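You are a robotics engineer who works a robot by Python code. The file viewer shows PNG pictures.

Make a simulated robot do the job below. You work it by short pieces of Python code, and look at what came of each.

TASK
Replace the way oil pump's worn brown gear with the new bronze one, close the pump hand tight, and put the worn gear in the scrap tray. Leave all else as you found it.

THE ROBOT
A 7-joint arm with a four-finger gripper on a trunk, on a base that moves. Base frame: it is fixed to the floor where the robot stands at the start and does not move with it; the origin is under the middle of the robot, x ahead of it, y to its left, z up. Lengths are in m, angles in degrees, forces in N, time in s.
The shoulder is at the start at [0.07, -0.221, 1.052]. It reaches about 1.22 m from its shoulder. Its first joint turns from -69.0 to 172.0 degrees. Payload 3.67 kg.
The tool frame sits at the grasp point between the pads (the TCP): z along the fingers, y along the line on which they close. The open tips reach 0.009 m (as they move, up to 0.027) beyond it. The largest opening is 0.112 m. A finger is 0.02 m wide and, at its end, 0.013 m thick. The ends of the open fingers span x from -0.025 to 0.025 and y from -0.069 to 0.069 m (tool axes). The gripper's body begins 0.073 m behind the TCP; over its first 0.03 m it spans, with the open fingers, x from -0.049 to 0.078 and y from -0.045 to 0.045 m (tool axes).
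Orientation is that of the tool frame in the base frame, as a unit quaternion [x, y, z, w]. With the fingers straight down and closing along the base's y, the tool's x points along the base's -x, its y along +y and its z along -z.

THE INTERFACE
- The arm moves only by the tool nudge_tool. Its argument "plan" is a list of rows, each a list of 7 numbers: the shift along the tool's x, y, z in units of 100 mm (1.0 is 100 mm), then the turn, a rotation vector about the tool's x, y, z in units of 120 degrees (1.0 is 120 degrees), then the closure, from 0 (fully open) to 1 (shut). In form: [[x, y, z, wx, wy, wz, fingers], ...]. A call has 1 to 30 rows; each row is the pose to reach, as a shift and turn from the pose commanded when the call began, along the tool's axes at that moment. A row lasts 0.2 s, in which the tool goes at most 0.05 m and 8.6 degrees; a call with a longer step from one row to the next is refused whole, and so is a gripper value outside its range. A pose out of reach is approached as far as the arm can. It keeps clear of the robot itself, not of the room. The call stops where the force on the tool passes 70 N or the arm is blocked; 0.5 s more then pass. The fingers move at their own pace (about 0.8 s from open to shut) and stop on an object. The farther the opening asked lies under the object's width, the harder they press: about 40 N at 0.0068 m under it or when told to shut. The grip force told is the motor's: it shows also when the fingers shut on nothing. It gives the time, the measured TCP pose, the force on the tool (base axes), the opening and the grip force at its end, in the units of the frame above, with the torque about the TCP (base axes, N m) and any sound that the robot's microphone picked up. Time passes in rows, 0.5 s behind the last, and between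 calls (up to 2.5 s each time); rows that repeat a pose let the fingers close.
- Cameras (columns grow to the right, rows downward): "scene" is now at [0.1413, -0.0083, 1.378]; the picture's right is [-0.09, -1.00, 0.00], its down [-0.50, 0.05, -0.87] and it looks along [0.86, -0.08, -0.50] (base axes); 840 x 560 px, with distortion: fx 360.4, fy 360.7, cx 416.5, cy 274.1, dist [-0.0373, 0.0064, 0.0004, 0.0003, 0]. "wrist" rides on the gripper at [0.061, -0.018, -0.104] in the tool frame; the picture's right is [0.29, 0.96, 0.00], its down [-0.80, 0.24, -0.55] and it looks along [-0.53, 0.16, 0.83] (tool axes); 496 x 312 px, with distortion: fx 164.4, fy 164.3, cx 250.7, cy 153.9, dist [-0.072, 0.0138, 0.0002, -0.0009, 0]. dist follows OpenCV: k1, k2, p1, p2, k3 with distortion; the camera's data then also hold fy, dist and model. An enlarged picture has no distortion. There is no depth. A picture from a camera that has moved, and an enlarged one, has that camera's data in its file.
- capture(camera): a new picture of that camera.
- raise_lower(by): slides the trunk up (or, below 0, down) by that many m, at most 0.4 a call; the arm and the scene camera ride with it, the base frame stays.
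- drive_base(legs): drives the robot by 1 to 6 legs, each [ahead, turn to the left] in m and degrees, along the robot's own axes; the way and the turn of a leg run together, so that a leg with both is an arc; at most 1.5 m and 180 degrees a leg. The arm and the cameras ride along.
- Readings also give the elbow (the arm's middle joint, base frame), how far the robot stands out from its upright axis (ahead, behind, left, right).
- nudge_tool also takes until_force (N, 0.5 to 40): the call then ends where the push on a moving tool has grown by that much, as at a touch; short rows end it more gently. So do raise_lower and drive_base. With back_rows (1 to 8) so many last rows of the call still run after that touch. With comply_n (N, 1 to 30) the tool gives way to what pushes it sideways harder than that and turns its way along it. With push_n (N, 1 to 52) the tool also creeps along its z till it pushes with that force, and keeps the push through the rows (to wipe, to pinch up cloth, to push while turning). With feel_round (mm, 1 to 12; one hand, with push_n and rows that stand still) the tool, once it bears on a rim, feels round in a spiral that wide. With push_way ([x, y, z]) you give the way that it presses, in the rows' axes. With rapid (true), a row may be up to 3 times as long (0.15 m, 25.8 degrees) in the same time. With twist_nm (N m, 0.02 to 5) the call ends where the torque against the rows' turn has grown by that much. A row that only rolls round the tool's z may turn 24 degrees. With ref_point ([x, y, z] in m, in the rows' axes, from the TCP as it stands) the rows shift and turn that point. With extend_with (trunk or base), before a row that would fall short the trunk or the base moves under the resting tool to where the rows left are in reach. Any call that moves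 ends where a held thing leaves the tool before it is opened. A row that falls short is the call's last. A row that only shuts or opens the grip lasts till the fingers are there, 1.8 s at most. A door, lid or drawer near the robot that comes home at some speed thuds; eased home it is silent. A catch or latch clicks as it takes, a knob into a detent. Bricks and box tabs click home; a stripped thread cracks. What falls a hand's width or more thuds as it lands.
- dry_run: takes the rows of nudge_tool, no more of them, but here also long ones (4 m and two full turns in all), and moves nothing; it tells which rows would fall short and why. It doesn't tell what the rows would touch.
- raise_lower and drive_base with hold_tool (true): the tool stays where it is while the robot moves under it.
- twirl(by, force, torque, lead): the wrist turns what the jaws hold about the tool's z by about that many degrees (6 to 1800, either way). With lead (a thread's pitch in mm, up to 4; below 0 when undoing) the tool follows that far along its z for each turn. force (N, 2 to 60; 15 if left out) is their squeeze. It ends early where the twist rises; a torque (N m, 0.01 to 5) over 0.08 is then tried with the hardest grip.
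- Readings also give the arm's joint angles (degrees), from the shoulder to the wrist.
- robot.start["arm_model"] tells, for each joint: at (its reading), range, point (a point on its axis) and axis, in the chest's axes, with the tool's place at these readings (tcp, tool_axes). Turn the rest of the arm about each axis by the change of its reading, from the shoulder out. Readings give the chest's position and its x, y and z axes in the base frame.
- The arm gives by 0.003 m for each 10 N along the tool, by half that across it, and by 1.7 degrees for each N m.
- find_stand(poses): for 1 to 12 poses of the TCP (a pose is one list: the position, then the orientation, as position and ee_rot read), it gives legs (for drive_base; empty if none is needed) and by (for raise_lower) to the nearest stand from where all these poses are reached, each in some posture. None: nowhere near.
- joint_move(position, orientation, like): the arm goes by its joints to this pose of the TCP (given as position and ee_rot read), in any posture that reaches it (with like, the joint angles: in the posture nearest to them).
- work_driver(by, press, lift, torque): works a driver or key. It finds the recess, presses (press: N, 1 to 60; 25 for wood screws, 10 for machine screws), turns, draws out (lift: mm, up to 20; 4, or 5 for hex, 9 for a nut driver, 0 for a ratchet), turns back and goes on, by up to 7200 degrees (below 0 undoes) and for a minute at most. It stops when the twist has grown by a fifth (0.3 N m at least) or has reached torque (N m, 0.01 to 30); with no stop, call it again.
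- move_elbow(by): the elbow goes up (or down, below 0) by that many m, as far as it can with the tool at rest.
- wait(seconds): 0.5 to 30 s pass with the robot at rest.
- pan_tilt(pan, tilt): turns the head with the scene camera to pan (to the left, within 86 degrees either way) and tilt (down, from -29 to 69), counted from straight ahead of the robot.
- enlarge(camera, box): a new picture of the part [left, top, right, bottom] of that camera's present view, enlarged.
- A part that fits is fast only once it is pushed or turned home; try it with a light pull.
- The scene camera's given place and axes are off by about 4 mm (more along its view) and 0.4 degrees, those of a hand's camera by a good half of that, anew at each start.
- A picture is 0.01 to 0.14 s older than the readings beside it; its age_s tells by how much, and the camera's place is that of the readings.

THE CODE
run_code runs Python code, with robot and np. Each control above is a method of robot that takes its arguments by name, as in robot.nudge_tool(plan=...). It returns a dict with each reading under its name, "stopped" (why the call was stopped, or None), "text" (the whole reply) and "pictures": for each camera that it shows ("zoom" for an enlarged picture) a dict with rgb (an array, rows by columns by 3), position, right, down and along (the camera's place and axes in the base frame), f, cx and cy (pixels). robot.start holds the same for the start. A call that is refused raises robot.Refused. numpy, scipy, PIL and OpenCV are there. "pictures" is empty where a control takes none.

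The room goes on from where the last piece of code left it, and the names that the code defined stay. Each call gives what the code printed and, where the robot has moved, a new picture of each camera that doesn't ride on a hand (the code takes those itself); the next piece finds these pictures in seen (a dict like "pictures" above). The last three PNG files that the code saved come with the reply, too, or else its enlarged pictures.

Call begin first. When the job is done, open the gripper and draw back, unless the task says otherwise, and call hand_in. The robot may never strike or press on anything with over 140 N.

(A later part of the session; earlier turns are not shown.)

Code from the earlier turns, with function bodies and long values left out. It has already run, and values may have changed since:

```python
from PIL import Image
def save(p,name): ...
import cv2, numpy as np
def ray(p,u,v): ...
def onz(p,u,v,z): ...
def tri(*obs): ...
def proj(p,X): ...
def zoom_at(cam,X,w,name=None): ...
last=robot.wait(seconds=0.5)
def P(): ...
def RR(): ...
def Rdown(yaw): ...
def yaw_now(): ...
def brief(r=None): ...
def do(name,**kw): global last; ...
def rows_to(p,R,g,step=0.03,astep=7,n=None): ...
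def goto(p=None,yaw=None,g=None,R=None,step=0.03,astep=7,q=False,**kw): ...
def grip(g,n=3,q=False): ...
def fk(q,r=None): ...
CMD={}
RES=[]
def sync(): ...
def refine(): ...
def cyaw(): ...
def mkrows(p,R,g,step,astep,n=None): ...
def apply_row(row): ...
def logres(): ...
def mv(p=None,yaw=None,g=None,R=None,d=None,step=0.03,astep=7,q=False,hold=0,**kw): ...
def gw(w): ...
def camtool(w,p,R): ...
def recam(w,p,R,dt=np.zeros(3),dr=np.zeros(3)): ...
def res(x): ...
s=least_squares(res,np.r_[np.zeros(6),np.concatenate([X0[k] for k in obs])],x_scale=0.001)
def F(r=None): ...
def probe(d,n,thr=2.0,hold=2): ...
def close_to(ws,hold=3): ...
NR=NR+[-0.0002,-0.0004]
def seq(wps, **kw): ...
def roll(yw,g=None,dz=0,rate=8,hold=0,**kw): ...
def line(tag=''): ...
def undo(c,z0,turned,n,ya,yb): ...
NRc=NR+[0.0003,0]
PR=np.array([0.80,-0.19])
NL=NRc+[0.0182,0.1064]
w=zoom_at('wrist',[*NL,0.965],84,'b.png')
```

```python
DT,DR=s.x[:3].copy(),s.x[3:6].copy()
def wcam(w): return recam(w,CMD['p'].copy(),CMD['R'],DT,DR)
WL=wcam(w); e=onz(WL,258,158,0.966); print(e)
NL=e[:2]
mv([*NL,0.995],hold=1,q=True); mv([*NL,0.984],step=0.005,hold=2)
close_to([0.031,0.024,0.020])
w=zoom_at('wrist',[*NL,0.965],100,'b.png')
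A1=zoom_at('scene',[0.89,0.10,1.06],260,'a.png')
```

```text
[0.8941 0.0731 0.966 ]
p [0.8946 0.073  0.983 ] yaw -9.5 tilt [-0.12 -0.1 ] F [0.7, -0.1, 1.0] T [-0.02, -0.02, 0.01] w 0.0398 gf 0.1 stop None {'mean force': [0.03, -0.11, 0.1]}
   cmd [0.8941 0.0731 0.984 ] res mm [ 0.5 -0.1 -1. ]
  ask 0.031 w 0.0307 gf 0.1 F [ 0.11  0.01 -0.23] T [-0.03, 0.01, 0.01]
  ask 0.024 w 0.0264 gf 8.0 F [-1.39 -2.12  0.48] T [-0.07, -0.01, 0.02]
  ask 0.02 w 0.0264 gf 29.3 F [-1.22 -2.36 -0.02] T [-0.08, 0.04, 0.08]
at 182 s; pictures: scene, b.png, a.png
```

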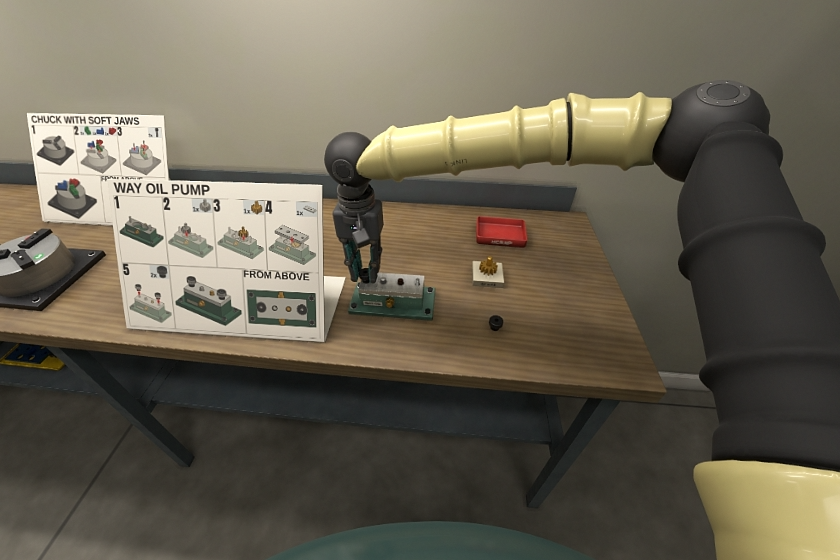

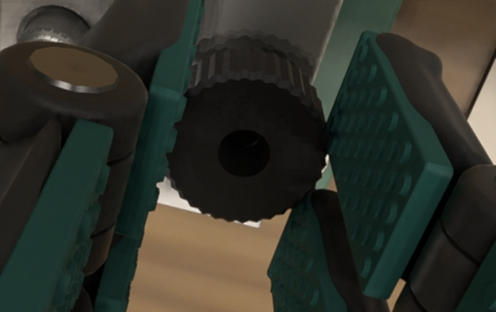

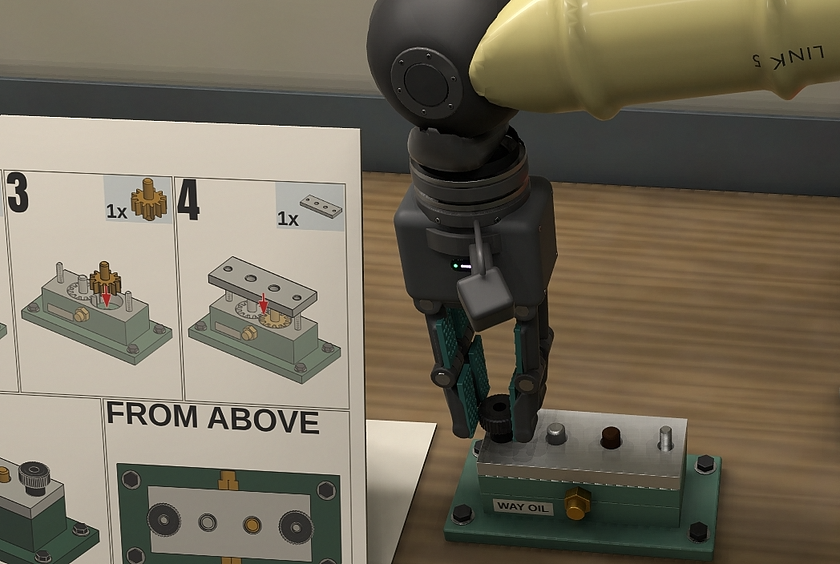

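```python
NL=NL+[-0.0003,-0.0004]
mv([*NL,0.984],q=True,hold=2); line()
for yw in [-5,10,30,45]:
    roll(yw,rate=5,hold=2); line()
A1=zoom_at('scene',[0.89,0.10,1.06],260,'a.png')
mv(g=gw(0.035),hold=2,q=True)
for yw in [0,-20,-35]:
    roll(yw,rate=8,hold=2); line()
A1=zoom_at('scene',[0.89,0.10,1.06],260,'b.png')
```

```text
z 0.9840 yaw -9.4 [-1.3   0.15  0.02] [-0.04, 0.01, 0.08] 0.0264 29.0 []
 z 0.9840 yaw -4.8 [-2.13  0.86 -0.05] [0.04, 0.05, -0.01] 0.0261 24.2 []
 z 0.9840 yaw 10.0 [-4.17  0.51 -0.09] [-0.02, 0.01, -0.01] 0.0261 23.6 []
 z 0.9840 yaw 30.0 [-6.05  1.86 -0.15] [0.08, 0.2, -0.02] 0.0261 24.0 []
 z 0.9840 yaw 44.8 [-5.69  0.37 -0.08] [0.03, 0.22, -0.01] 0.0261 23.8 []
 z 0.9840 yaw -0.0 [-0.18  0.07 -0.11] [0.0, -0.01, -0.01] 0.0349 0.0 []
 z 0.9840 yaw -20.0 [-0.2  -0.02  0.02] [0.01, -0.01, 0.0] 0.0349 0.0 []
 z 0.9840 yaw -35.0 [ 0.09  0.19 -0.05] [0.01, -0.03, 0.02] 0.0349 0.1 []
at 194 s; pictures: scene, a.png, b.png
```

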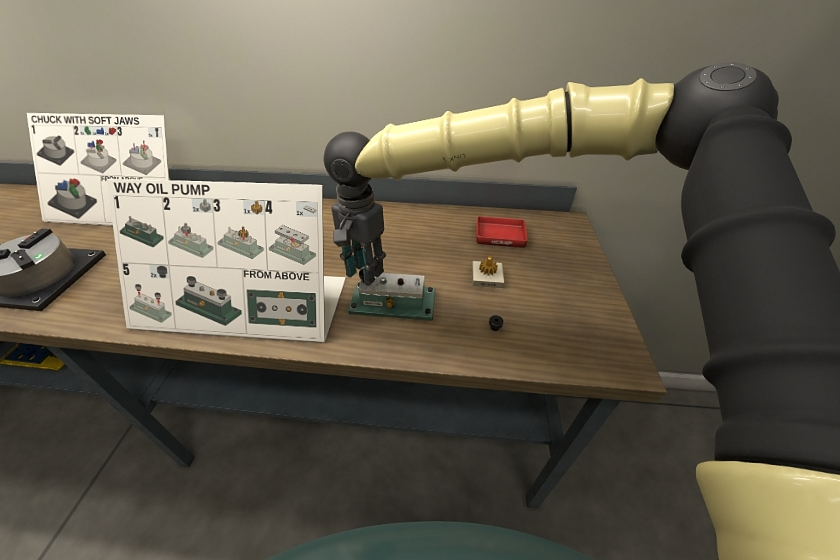

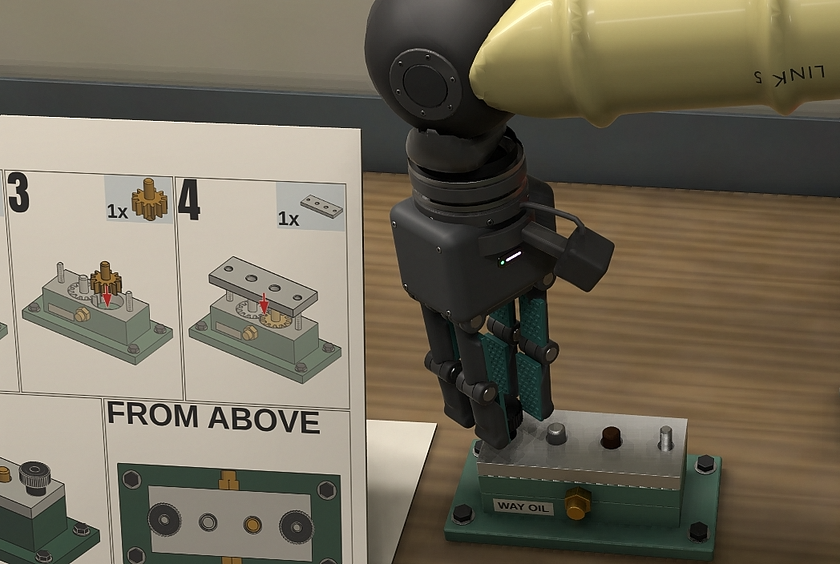

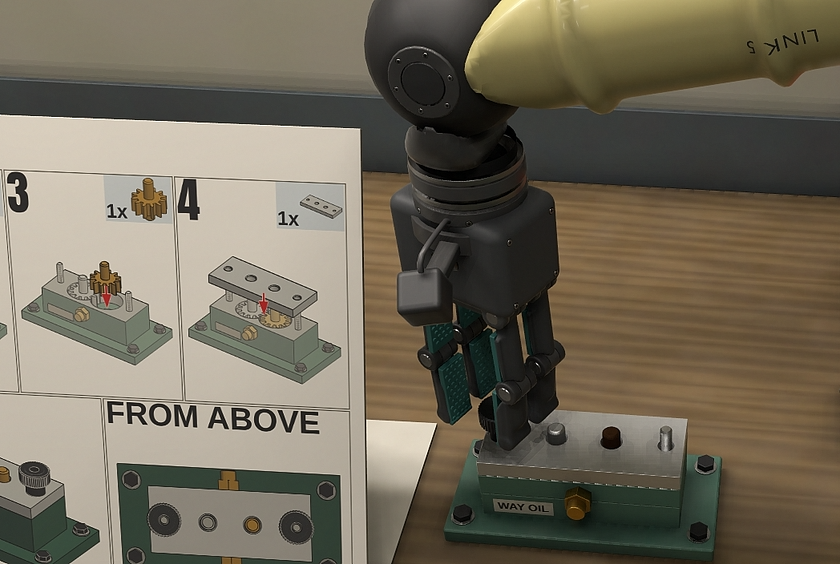

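```python
NL=NL+[-0.0005,0.0]
tL,off=undo(NL,0.9838,55,20,-35,45); print(tL,off)
w=zoom_at('wrist',[*NL,0.97],100,'b.png')
```

```text
135 z 0.9855 [-3.5  -3.61  0.57] [-3.82 -0.86  0.86] -0.05 pull [-3.86 -2.79 -1.52] 0.026 []
215 z 0.9857 [-4.03 -2.63  0.29] [-2.95 -3.02 -1.89] -0.04 pull [-3.84 -2.9  -2.04] 0.0256 []
295 z 0.9860 [-3.57 -3.4   0.36] [-4.01 -2.74  0.89] -0.01 pull [-3.61  0.05 -1.43] 0.0257 []
  more [-3.64  0.99 -3.65]
375 z 0.9863 [-2.54 -0.71  0.34] [-3.19  0.21 -0.4 ] -0.02 pull [-3.02  2.25 -3.77] 0.0255 []
455 z 0.9866 [-2.12 -1.97  0.45] [-3.48  0.53  0.09] 0.0 pull [-3.08  0.16 -2.41] 0.0262 []
535 z 0.9869 [-3.34 -1.83  0.38] [-0.81  0.    2.49] -0.02 pull [-0.72  0.74  0.73] 0.0258 []
  more [-1.37  1.44 -4.4 ]
615 z 0.9871 [-2.88  0.6   0.29] [-3.76 -3.08  0.37] -0.04 pull [-3.7  -3.14  0.13] 0.0255 []
  more [-4.18 -3.03 -4.17]
695 z 0.9874 [-2.96 -1.89 -0.02] [-3.28  1.   -0.15] -0.03 pull [-3.21  3.45 -2.06] 0.0258 []
775 z 0.9877 [-0.98 -0.86  0.  ] [-4.68 -2.08  0.41] -0.06 pull [-4.29 -0.38 -2.43] 0.026 []
855 z 0.9880 [-2.74 -1.42  0.73] [-3.57  0.91  0.16] -0.01 pull [-2.02  0.7  -2.49] 0.0261 []
935 z 0.9882 [-3.52 -3.33  0.33] [-1.66  1.1   0.33] -0.04 pull [-1.78  1.55 -2.07] 0.0258 []
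1015 z 0.9885 [-2.92 -0.22  0.08] [-3.94 -0.12  0.99] 0.0 pull [-3.77  0.36 -0.13] 0.0256 []
  more [-1.62 -1.74 -2.69]
1095 z 0.9888 [-2.71 -1.98  0.77] [-3.65  1.05  0.64] 0.01 pull [-4.13 -1.47  0.2 ] 0.0257 []
  more [-3.69  0.71 -2.2 ]
1175 z 0.9891 [-1.77 -2.2   0.24] [-0.97  0.66 -0.17] -0.01 pull [-1.41  0.62 -0.25] 0.0256 []
  more [-2.01 -0.05 -1.38]
1175 True
at 308 s; pictures: scene, b.png
```

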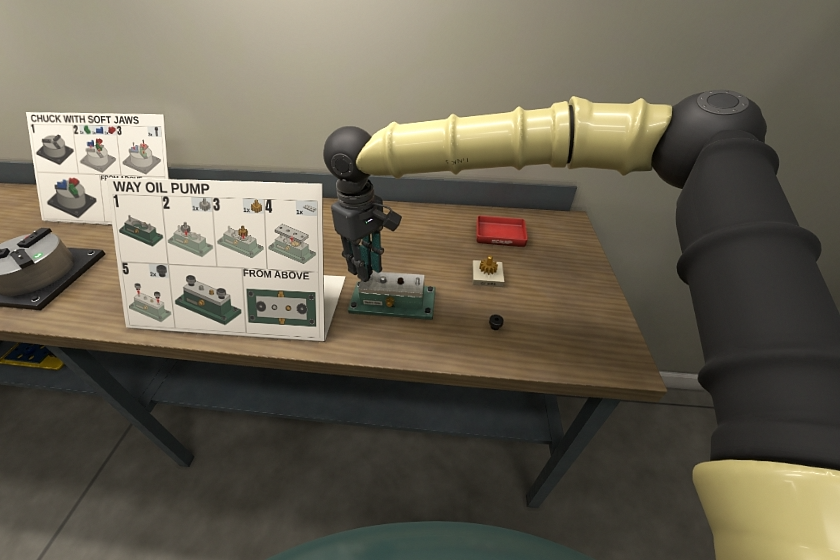

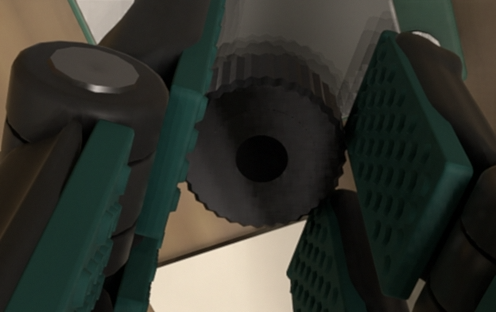

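```python
NLc=NL+[-0.0007,-0.0001]
mv([*NLc,CMD['p'][2]],q=True,hold=2); line()
hit=probe([0,0,0.0015],12,thr=3.5); print(hit)
A1=zoom_at('scene',[*NL,0.975],80,'a.png')
```

```text
z 0.9903 yaw 44.9 [-1.67 -0.13 -1.13] [-0.02, 0.07, 0.02] 0.0256 18.6 []
   [0.8926 0.0726 0.9918] [-0.98 -0.19 -1.21] [0.04, 0.05, 0.05] 0.0256
   [0.8926 0.0726 0.9933] [-0.23 -0.56 -0.71] [-0.03, 0.01, -0.06] 0.0256
   [0.8926 0.0726 0.9948] [ 0.35  0.26 -0.82] [0.01, -0.03, 0.01] 0.0256
   [0.8926 0.0726 0.9963] [-0.32 -0.08 -0.25] [-0.01, -0.02, 0.03] 0.0256
   [0.8926 0.0726 0.9978] [-0.05  0.12 -0.31] [0.01, -0.02, -0.01] 0.0256
   [0.8926 0.0726 0.9993] [ 0.46 -0.06 -0.75] [0.04, 0.01, 0.0] 0.0256
   [0.8926 0.0726 1.0008] [-0.16  0.04 -0.39] [0.01, -0.03, 0.05] 0.0256
   [0.8926 0.0726 1.0023] [-0.11 -0.1  -0.91] [-0.02, -0.02, 0.02] 0.0256
   [0.8926 0.0726 1.0038] [-0.25 -0.19 -1.  ] [0.01, -0.04, 0.0] 0.0256
   [0.8926 0.0726 1.0053] [ 0.37 -0.08 -0.7 ] [-0.01, -0.01, 0.03] 0.0256
   [0.8926 0.0726 1.0068] [-0.47 -0.14 -0.8 ] [-0.01, 0.0, 0.04] 0.0256
   [0.8926 0.0726 1.0083] [-0.69 -0.05 -0.44] [0.01, -0.01, -0.02] 0.0256
False
at 318 s; pictures: scene, a.png
```

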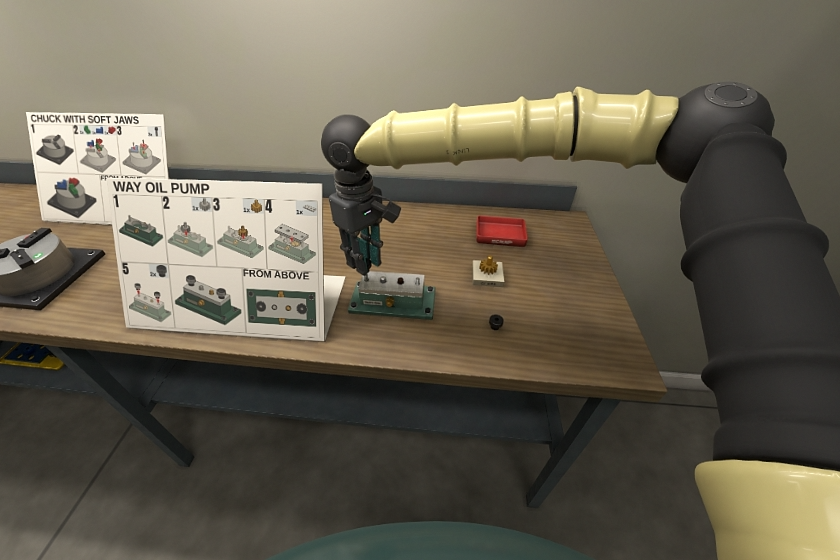

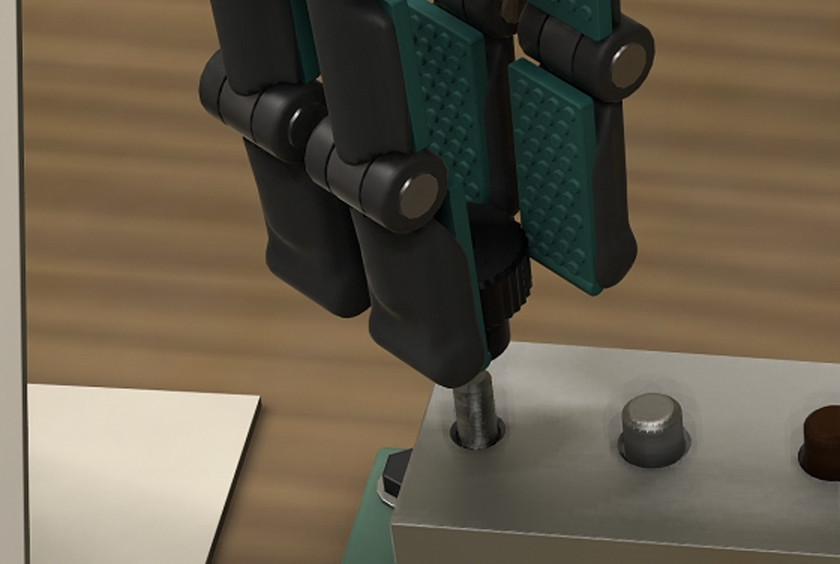

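```python
mv(d=[0,0,0.012],q=True); roll(-9.7,rate=8,hold=1)
PL=np.array([0.79,-0.27])
mv([0.88,0.0,1.025],q=True); mv([*PL,1.02]); mv([*PL,0.928],hold=2)
probe([0,0,-0.001],12,thr=1.0)
zL=CMD['p'][2]+0.0005
mv([*PL,zL],q=True)
A1=zoom_at('scene',[*PL,0.90],80,'a.png')
```

```text
p [ 0.7901 -0.2709  1.0211] yaw -9.4 tilt [0. 0.] F [0.1, 1.1, -1.6] T [-0.01, 0.02, 0.01] w 0.0256 gf 18.7 stop None {}
   cmd [ 0.79 -0.27  1.02] res mm [ 0.1 -0.9  1.1]
p [ 0.7895 -0.2696  0.9294] yaw -9.4 tilt [-0.12 -0.1 ] F [-0.2, -0.5, -0.5] T [0.04, 0.0, -0.02] w 0.0256 gf 19.1 stop None {'mean force': [0.28, 0.14, -1.27]}
   cmd [ 0.79  -0.27   0.928] res mm [-0.5  0.4  1.4]
   [ 0.79  -0.27   0.927] [ 0.29 -0.11 -0.97] [-0.01, 0.0, 0.0] 0.0256
   [ 0.79  -0.27   0.926] [-0.11  0.17 -1.05] [0.01, -0.03, -0.02] 0.0256
   [ 0.79  -0.27   0.925] [ 0.16  0.28 -0.8 ] [0.01, 0.02, -0.03] 0.0256
   [ 0.79  -0.27   0.924] [ 0.01  0.02 -0.3 ] [0.01, -0.02, 0.01] 0.0256
   [ 0.79  -0.27   0.923] [ 0.05 -0.46 -0.51] [0.01, 0.02, -0.04] 0.0256
   [ 0.79  -0.27   0.922] [-0.49  0.12 -0.9 ] [0.0, 0.02, -0.01] 0.0256
   [ 0.79  -0.27   0.921] [-0.08 -0.63  2.1 ] [-0.07, -0.01, 0.03] 0.0256
at 330 s; pictures: scene, a.png
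```

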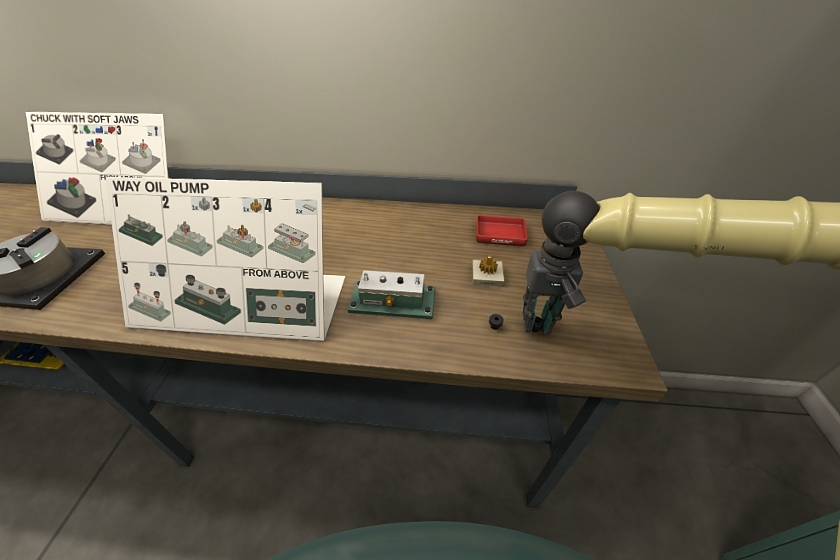

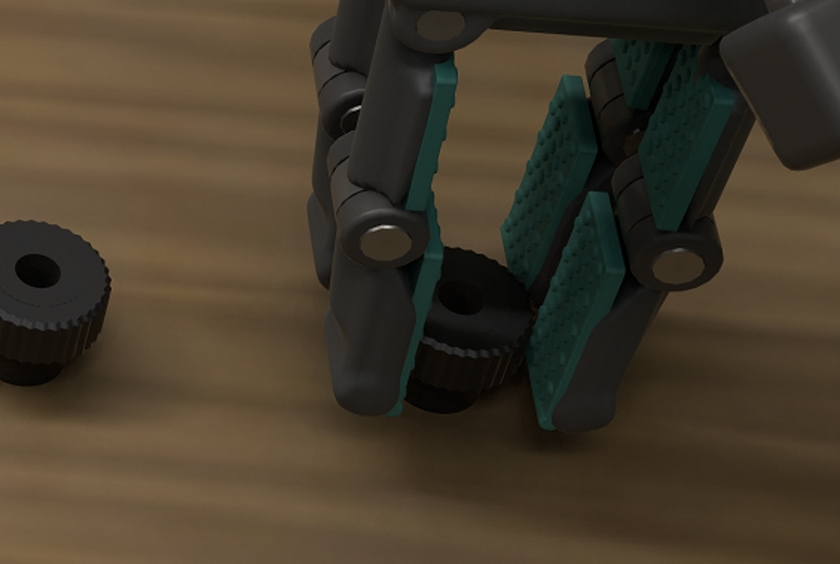

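```python
mv(g=gw(0.032),hold=2,q=True); mv(g=gw(0.042),hold=1,q=True)
mv(d=[0,0,0.03],step=0.01,q=True); mv([*PL,1.03],q=True)
ZC=zoom_at('scene',[0.878,0.012,0.94],100,'c.png')
CC=(NRc+NLc)/2; U=(NLc-NRc); print(CC,np.linalg.norm(U),np.degrees(np.arctan2(-U[0],U[1])))
mv([0.87,-0.1,1.03],yaw=-99.5,g=gw(0.075))
mv([*CC,1.01],step=0.015,hold=2)
print(last['joint angles'])
w=zoom_at('wrist',[*CC,0.942],170,'b.png'); WC=wcam(w)
A1=zoom_at('scene',[0.88,0.04,1.0],200,'a.png')
```

```text
[0.8837 0.0189] 0.10881905539302025 -9.440931589783737
p [ 0.8697 -0.1     1.0295] yaw -99.7 tilt [ 0.12 -0.5 ] F [-0.2, 0.1, 0.0] T [0.0, 0.0, -0.03] w 0.0754 gf 0.1 stop None {}
   cmd [ 0.87 -0.1   1.03] res mm [-0.3  0.  -0.5]
p [0.8802 0.0175 1.0098] yaw -99.5 tilt [ 0.05 -0.41] F [-0.1, 0.8, -0.2] T [-0.03, 0.01, 0.03] w 0.0754 gf 0.1 stop None {'mean force': [0.21, 0.35, -0.18]}
   cmd [0.8837 0.0189 1.01  ] res mm [-3.5 -1.4 -0.2]
[119.0, 23.6, 63.8, 104.9, 113.0, 71.7, -9.5]
at 340 s; pictures: scene, c.png, b.png, a.png
```

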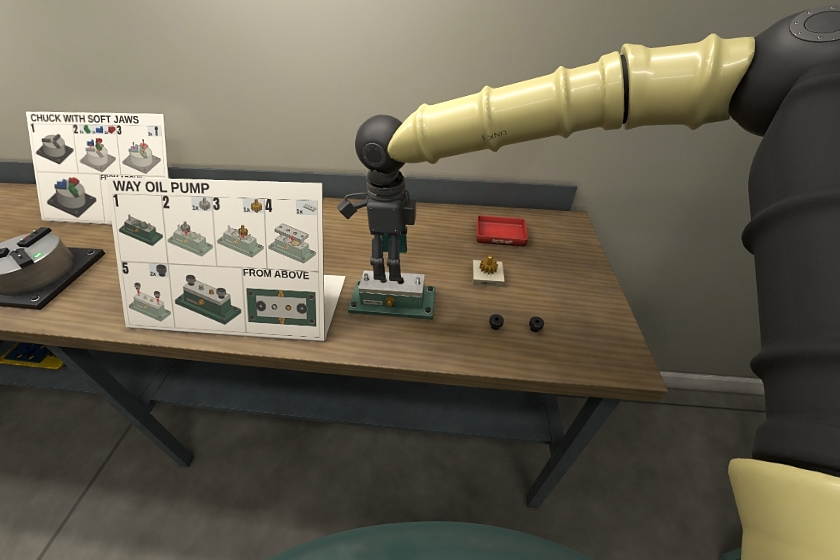

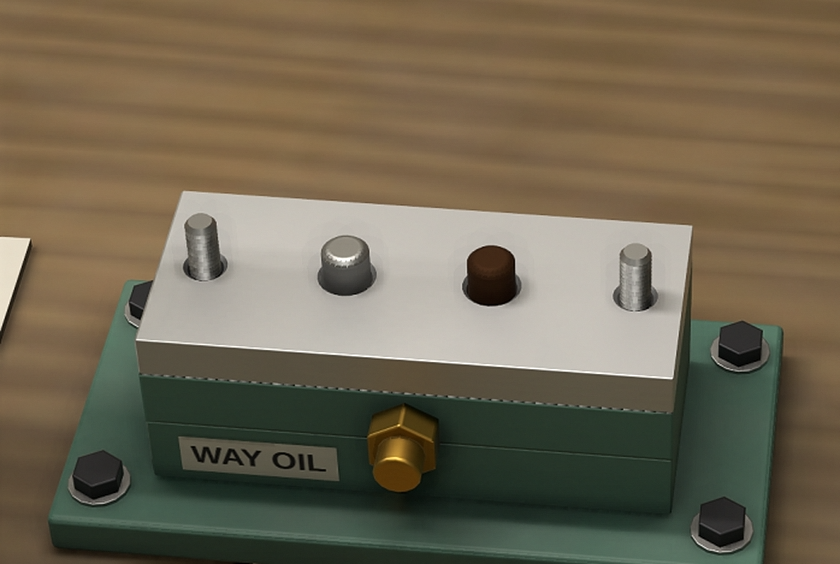

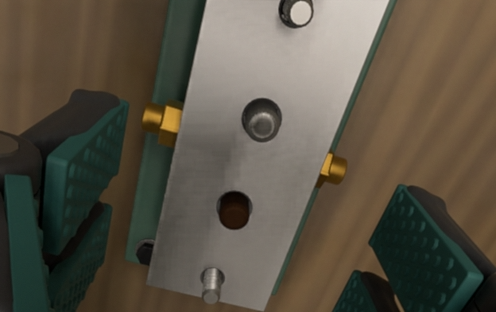

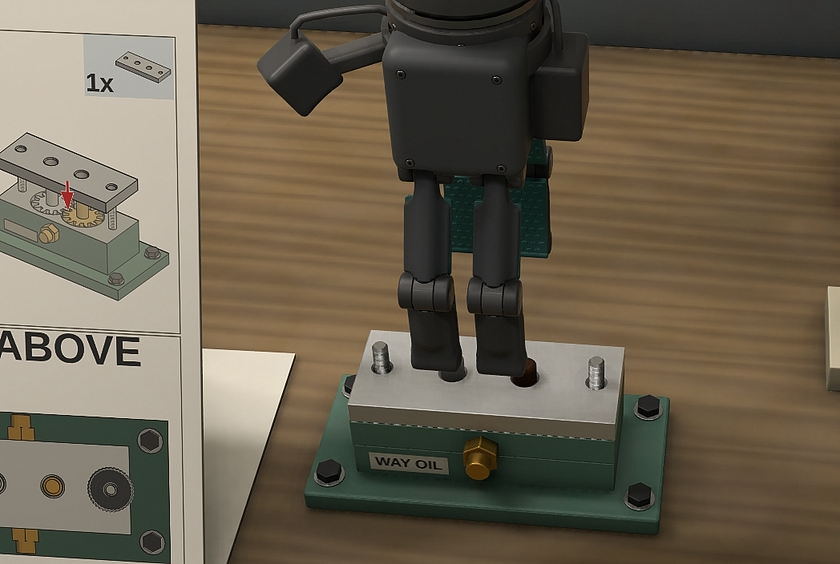

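```python
for k,uv in dict(steel=(261,119),brown=(235,208),sR=(213,278),sL=(296,12),cFR=(147,285),eF=(205,0),cBR=(266,310),eB=(389,0)).items(): print(k,onz(WC,*uv,0.9425),onz(w,*uv,0.9425))
for k,uv in dict(FL=(136,341),FR=(673,379),BR=(692,226),BL=(183,191)).items(): print(k,onz(ZC,*uv,0.9425))
o,d=ray(ZC,672,411); c=onz(ZC,673,379,0.9425); print('bottom z',(o+d*(c[0]-o[0])/d[0]))
o,d=ray(ZC,404,404); c=onz(ZC,404,360,0.9425); print('hex top z',(o+d*(c[0]-o[0])/d[0]))
```

```text
steel [0.8882 0.0372 0.9425] [0.8866 0.036  0.9425]
brown [0.883  0.0006 0.9425] [ 0.8815 -0.0004  0.9425]
sR [ 0.8774 -0.035   0.9425] [ 0.8759 -0.0358  0.9425]
sL [0.8943 0.0723 0.9425] [0.8926 0.0708 0.9425]
cFR [ 0.8479 -0.0426  0.9425] [ 0.8467 -0.0434  0.9425]
eF [0.8647 0.0719 0.9425] [0.8633 0.0704 0.9425]
cBR [ 0.9039 -0.05    0.9425] [ 0.9023 -0.0509  0.9425]
eB [0.9232 0.0794 0.9425] [0.9212 0.0778 0.9425]
FL [0.8604 0.081  0.9425]
FR [ 0.8396 -0.0479  0.9425]
BR [ 0.8937 -0.0566  0.9425]
BL [0.9149 0.0723 0.9425]
bottom z [ 0.8396 -0.0478  0.9316]
hex top z [0.8499 0.017  0.9275]
at 340 s; pictures: none, as the robot has not moved
```

```python
CC=np.array([0.8855,0.0188])
mv([*CC,0.975],yaw=-99.3,g=gw(0.068),hold=1,q=True)
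probe([0,0,-0.004],4,thr=2)
close_to([0.061,0.054])
print(last['chest position'],last['chest axes'],P()-CMD['p'])
A1=zoom_at('scene',[0.878,0.012,0.94],100,'a.png')
w=zoom_at('wrist',[*CC,0.942],170,'b.png')
```

```text
[0.8855 0.0188 0.971 ] [ 0.29 -0.19 -0.31] [-0.02, 0.01, 0.03] 0.0678
   [0.8855 0.0188 0.967 ] [-0.18  0.26  0.  ] [-0.02, 0.01, 0.03] 0.0678
   [0.8855 0.0188 0.963 ] [0.1  0.27 0.07] [0.0, 0.0, 0.0] 0.0678
   [0.8855 0.0188 0.959 ] [ 0.12 -0.23 -0.55] [0.01, -0.02, -0.03] 0.0678
  ask 0.061 w 0.0611 gf 0.0 F [-0.37 -0.01 -0.06] T [0.0, -0.01, -0.01]
  ask 0.054 w 0.0559 gf 7.9 F [-1.17  0.44  0.2 ] T [0.01, 0.09, 0.06]
[0.1948, -0.0011, 1.1473] [[1.0, -0.0067, -0.0001], [0.0067, 1.0, 0.0002], [0.0001, -0.0002, 1.0]] [-0.0005  0.0002 -0.0006]
at 347 s; pictures: scene, a.png, b.png
```

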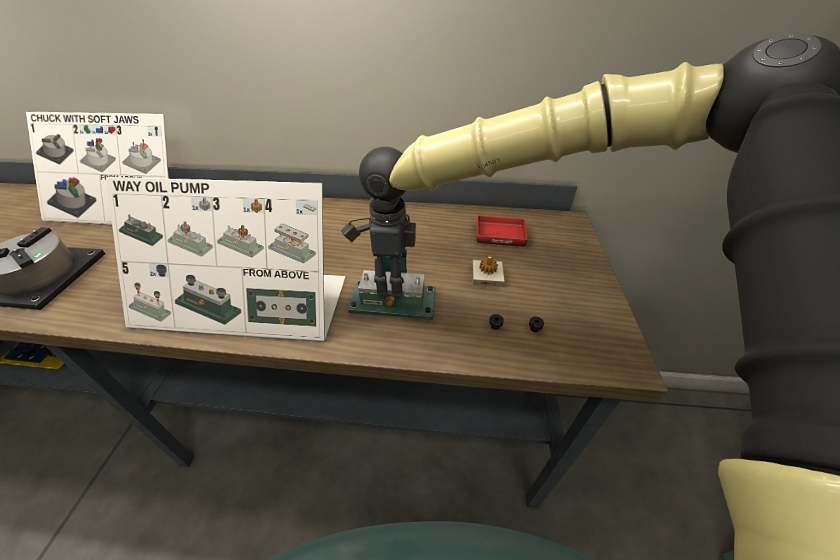

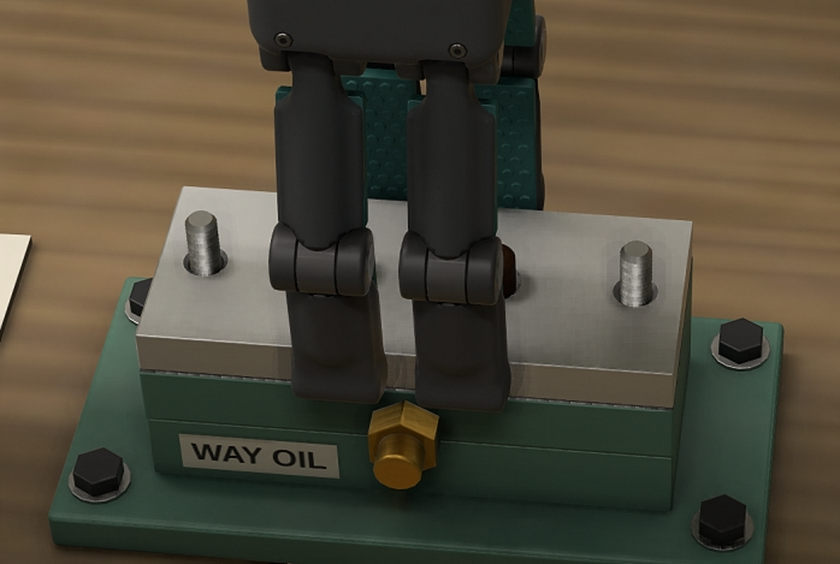

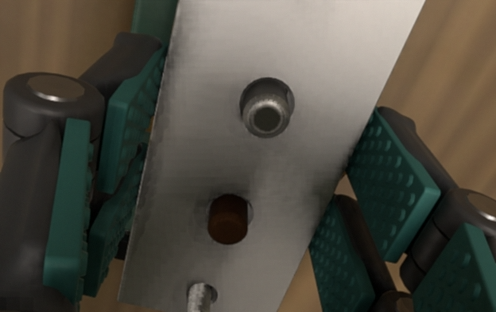

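```python
close_to([0.0495])
zCov=CMD['p'][2]
w=zoom_at('wrist',[*CC,0.942],170); WC0=w
hit=probe([0,0,0.002],15,thr=9); print(hit)
A1=zoom_at('scene',[0.878,0.012,0.95],100,'a.png')
w=zoom_at('wrist',[*CC,0.96],170,'b.png')
```

```text
ask 0.0495 w 0.0559 gf 39.1 F [-2.96  1.02  0.04] T [0.28, -0.12, 0.22]
   [0.8855 0.0188 0.961 ] [-4.64 -0.72 -2.98] [-0.04, 0.09, 0.19] 0.0559
   [0.8855 0.0188 0.963 ] [-4.32 -0.69 -3.26] [-0.03, 0.06, 0.22] 0.0559
   [0.8855 0.0188 0.965 ] [-2.3  -0.92 -2.7 ] [-0.07, 0.04, 0.08] 0.0559
   [0.8855 0.0188 0.967 ] [-4.04 -1.43 -3.78] [-0.13, 0.08, 0.16] 0.0559
   [0.8855 0.0188 0.969 ] [-4.55 -2.16 -3.47] [-0.08, 0.1, 0.18] 0.0559
   [0.8855 0.0188 0.971 ] [-4.25 -0.32 -2.47] [-0.08, 0.11, 0.19] 0.0559
   [0.8855 0.0188 0.973 ] [-5.66 -1.42 -3.69] [-0.13, 0.12, 0.24] 0.0559
   [0.8855 0.0188 0.975 ] [-4.58 -0.16 -2.95] [-0.09, 0.1, 0.2] 0.0559
   [0.8855 0.0188 0.977 ] [-4.84  0.46 -3.6 ] [-0.06, 0.08, 0.21] 0.0559
   [0.8855 0.0188 0.979 ] [-5.19  0.48 -4.08] [-0.09, 0.12, 0.21] 0.0559
   [0.8855 0.0188 0.981 ] [-5.46  0.52 -3.64] [-0.05, 0.13, 0.28] 0.0559
   [0.8855 0.0188 0.983 ] [-5.19  0.46 -3.4 ] [-0.05, 0.16, 0.26] 0.0559
   [0.8855 0.0188 0.985 ] [-5.68 -2.02 -4.04] [-0.15, 0.16, 0.28] 0.0559
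   [0.8855 0.0188 0.987 ] [ 0.25  0.61 -2.02] [0.03, -0.02, 0.03] 0.0559
   [0.8855 0.0188 0.989 ] [ 0.36 -0.08 -2.11] [-0.01, 0.03, 0.0] 0.0559
False
at 358 s; pictures: scene, a.png, b.png
```

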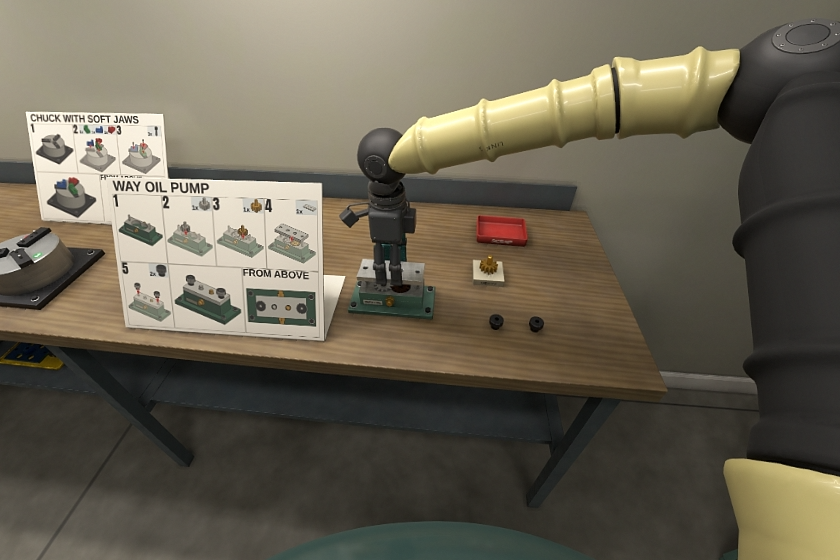

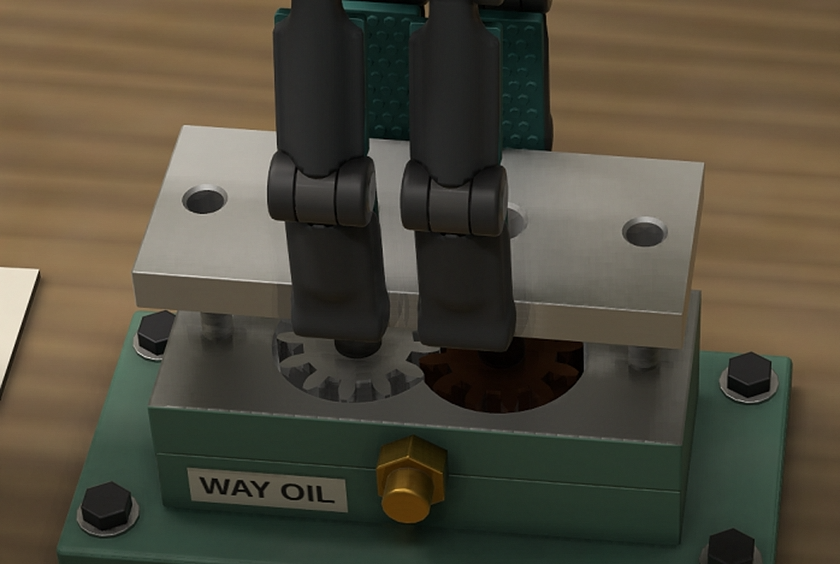

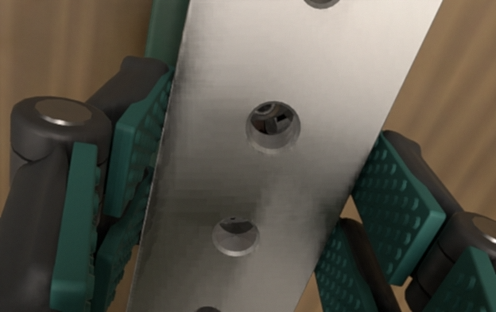

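```python
mv(d=[0,0,0.03],step=0.01,q=True)
PC=np.array([1.01,-0.05])
mv([0.90,-0.02,1.02],step=0.015,q=True); mv([*PC,1.02],step=0.02); mv([*PC,0.917],step=0.02,hold=2)
probe([0,0,-0.001],14,thr=0.5)
zC=CMD['p'][2]
A1=zoom_at('scene',[*PC,0.90],110,'a.png')
ZG=zoom_at('scene',[0.878,0.012,0.93],90,'b.png')
```

```text
!! clock: 361.5
position: [0.9608, -0.037, 1.0211]
ee_rot: [0.763, 0.647, -0.002, 0.0]
force: [-0.3, -0.4, 0.3]
wrist_torque: [-0.02, 0.01, 0.02]
grip_width: 0.0494
grip_force: 0.0
joint angles: [116.9, 25.9, 63.6, 95.0, 113.7, 75.6, -20.7]
elbow: [0.6965, -0.4205, 1.3483]
joints allow a turn about the tool's z of: [220.0, -150.0]
trunk travel left (down, up): [-0.595, 0.245]
robot x, y, heading: [0.1959, -0.0017, -0.2]
stands out: [0.828, 0.28, 0.3, 0.512]
chest position: [0.1955, -0.0007, 1.1455]
chest axes: [[1.0, -0.0067, 0.0001], [0.0067, 1.0, 0.0001], [-0.0001, -0.0001, 1.0]]
head pan, tilt: [-3.0, 42.1]
heard: thud
stopped in row 5: the held thing left the tool; the commanded pose is now the measured one
p [ 0.9608 -0.037   1.0211] yaw -99.4 tilt [-0.17 -0.15] F [-0.3, -0.4, 0.3] T [-0.02, 0.01, 0.02] w 0.0494 gf 0.0 stop stopped in row 5: the held thing left the tool; the commanded pose is now the measured one {}
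   cmd [ 0.9608 -0.037   1.0211] res mm [0. 0. 0.]
p [ 1.0124 -0.0508  0.9174] yaw -99.5 tilt [-0.57 -0.03] F [-0.7, -1.2, 4.8] T [0.12, 0.17, 0.01] w 0.0494 gf 0.5 stop None {'mean force': [-0.58, -0.78, 4.59]}
   cmd [ 1.01  -0.05   0.917] res mm [ 2.4 -0.8  0.4]
   [ 1.01  -0.05   0.916] [-0.8  -2.35  8.32] [0.15, 0.23, 0.1] 0.0494
at 364 s; pictures: scene, a.png, b.png
```

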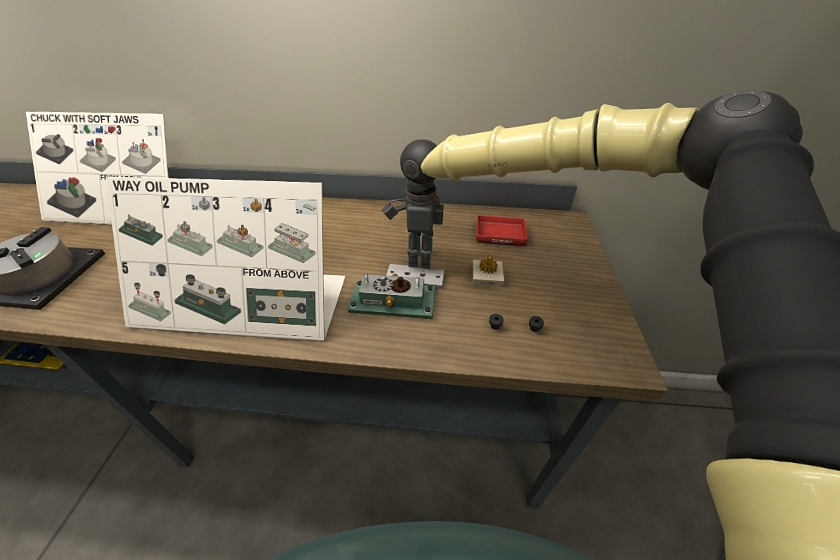

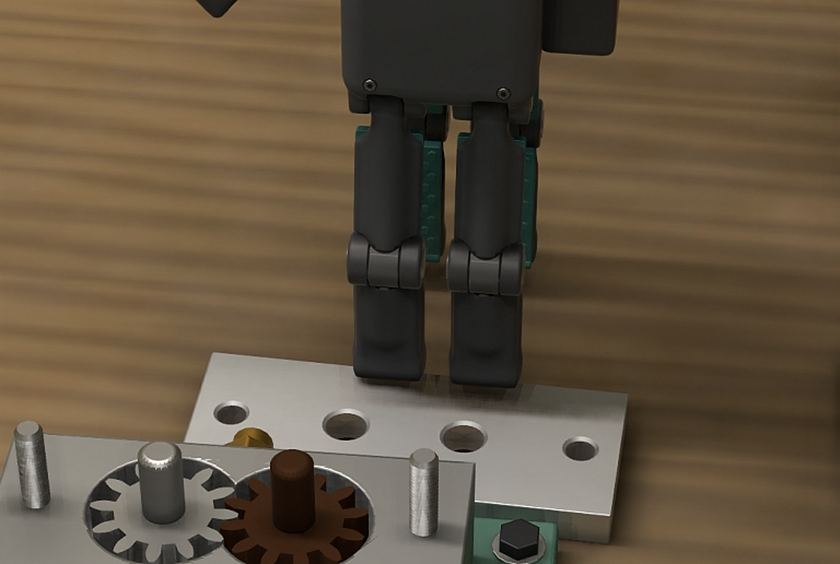

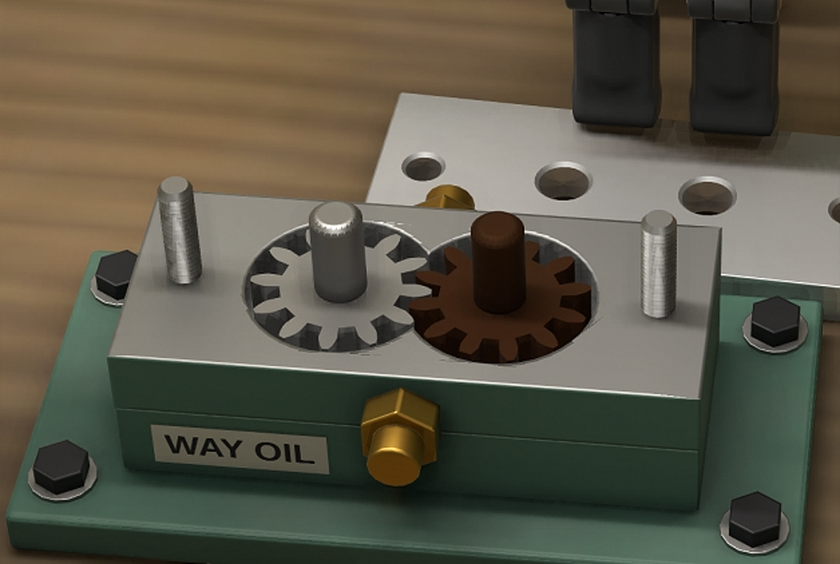

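```python
_mv=mv; _seq=seq
class Halt(Exception): pass
def mv(*a,ok=False,**k):
    r=_mv(*a,**k)
    for l in r['text'].split('\n'):
        if 'heard' in l: print('   >>',l)
    if (r['stopped'] or 'short' in r['text']) and not ok: raise Halt(r['stopped'])
    return r
def seq(*a,ok=False,**k):
    r=_seq(*a,**k)
    for l in r['text'].split('\n'):
        if 'heard' in l: print('   >>',l)
    if (r['stopped'] or 'short' in r['text']) and not ok: raise Halt(r['stopped'])
    return r
mv(d=[0,0,0.03],step=0.01,q=True); RES.clear()
mv([1.0,-0.04,0.99],g=gw(0.09),q=True)
mv([0.98,-0.04,1.0],q=True); mv([0.96,-0.04,1.01],q=True); mv([0.96,-0.05,1.02],q=True); mv([0.96,-0.04,1.02],q=True)
refine()
mv([0.96,-0.04,1.02],yaw=-99.5,hold=1)
w=zoom_at('wrist',[0.95,-0.03,0.89],220,'b.png'); WC=wcam(w)
A1=zoom_at('scene',[0.93,-0.02,0.90],120,'a.png')
```

```text
refine 5 [1.16 0.46 1.46] [ 0.0577  0.109  -0.0002]
p [ 0.9591 -0.039   1.0189] yaw -99.4 tilt [-0.34 -0.13] F [0.6, 0.1, 0.2] T [0.02, -0.02, 0.02] w 0.0894 gf 0.1 stop None {}
   cmd [ 0.96 -0.04  1.02] res mm [-0.9  1.  -1.1]
at 369 s; pictures: scene, b.png, a.png
```

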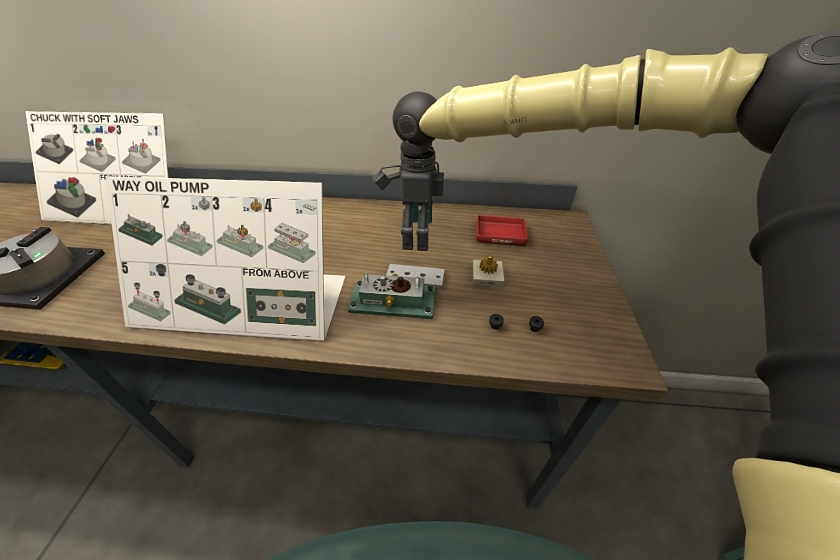

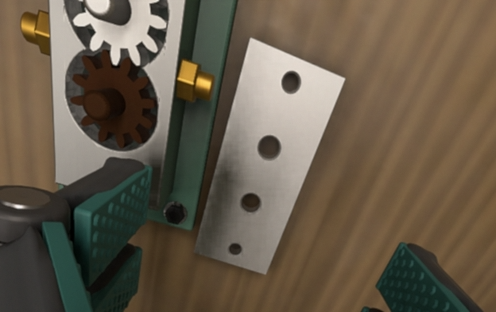

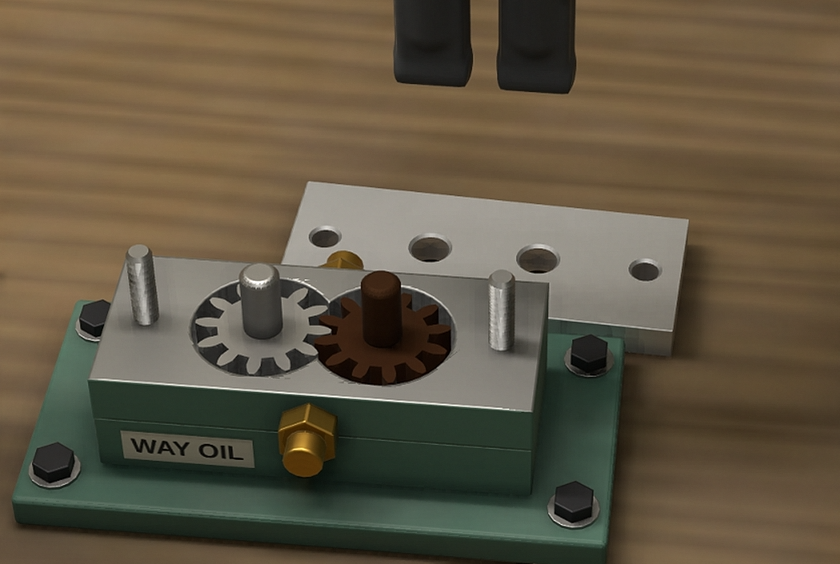

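```python
for k,uv in dict(FL=(250,38),BL=(346,78),BR=(266,274),FR=(195,254)).items(): print(k,onz(WC,*uv,0.892))
print('base',onz(WC,237,0,0.893),onz(WC,192,229,0.893))
mv([0.881,0.0,1.02],yaw=-9.5,g=gw(0.07),hold=2)
def wshot(X,wd,name=None,up=2):
    w=zoom_at('wrist',X,wd); c=wcam(w)
    if up!=1:
        c['rgb']=cv2.resize(w['rgb'],None,fx=up,fy=up,interpolation=cv2.INTER_CUBIC)
        c['f']=w['f']*up; c['cx']=(w['cx']+0.5)*up-0.5; c['cy']=(w['cy']+0.5)*up-0.5
        if 'fy' in c: c['fy']=w['fy']*up
    if name: save(c,name)
    return c
def bright(im,g=0.6): return (255*(im/255.)**g).astype(np.uint8)
def topview(c,C,z,half=0.05,ppm=10,g=0.6):
    # rectified view from above: up = +x, left = +y
    n=int(2*half*1000*ppm); a=(np.arange(n)-(n-1)/2)/ppm/1000
    Y,X=np.meshgrid(C[1]-a,C[0]-a); D=np.stack([X,Y,np.full_like(X,z)],-1)-c['position']
    zc=D@c['along']; u=D@c['right']/zc*c['f']+c['cx']; v=D@c['down']/zc*c.get('fy',c['f'])+c['cy']
    return bright(cv2.remap(c['rgb'],u.astype(np.float32),v.astype(np.float32),cv2.INTER_CUBIC),g)
def tv2w(C,u,v,half=0.05,ppm=10):
    n=int(2*half*1000*ppm); return np.array([C[0]-(v-(n-1)/2)/ppm/1000,C[1]-(u-(n-1)/2)/ppm/1000])
WG=wshot([0.883,0.012,0.935],130,'a.png')
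C0=np.array([0.884,0.018]); Image.fromarray(topview(WG,C0,0.931)).save('b.png')
```

```text
FL [0.9438 0.0366 0.892 ]
BL [0.9995 0.0255 0.892 ]
BR [ 0.9718 -0.1056  0.892 ]
FR [ 0.9174 -0.0955  0.892 ]
base [0.9355 0.051  0.893 ] [ 0.915  -0.0757  0.893 ]
p [0.8807 0.0009 1.0194] yaw -9.3 tilt [0. 0.] F [0.2, 0.0, 0.4] T [0.01, 0.02, -0.01] w 0.0706 gf 0.1 stop None {'mean force': [-0.02, 0.0, 0.05]}
   cmd [0.881 0.    1.02 ] res mm [-0.3  0.9 -0.6]
at 373 s; pictures: scene, a.png, b.png
```

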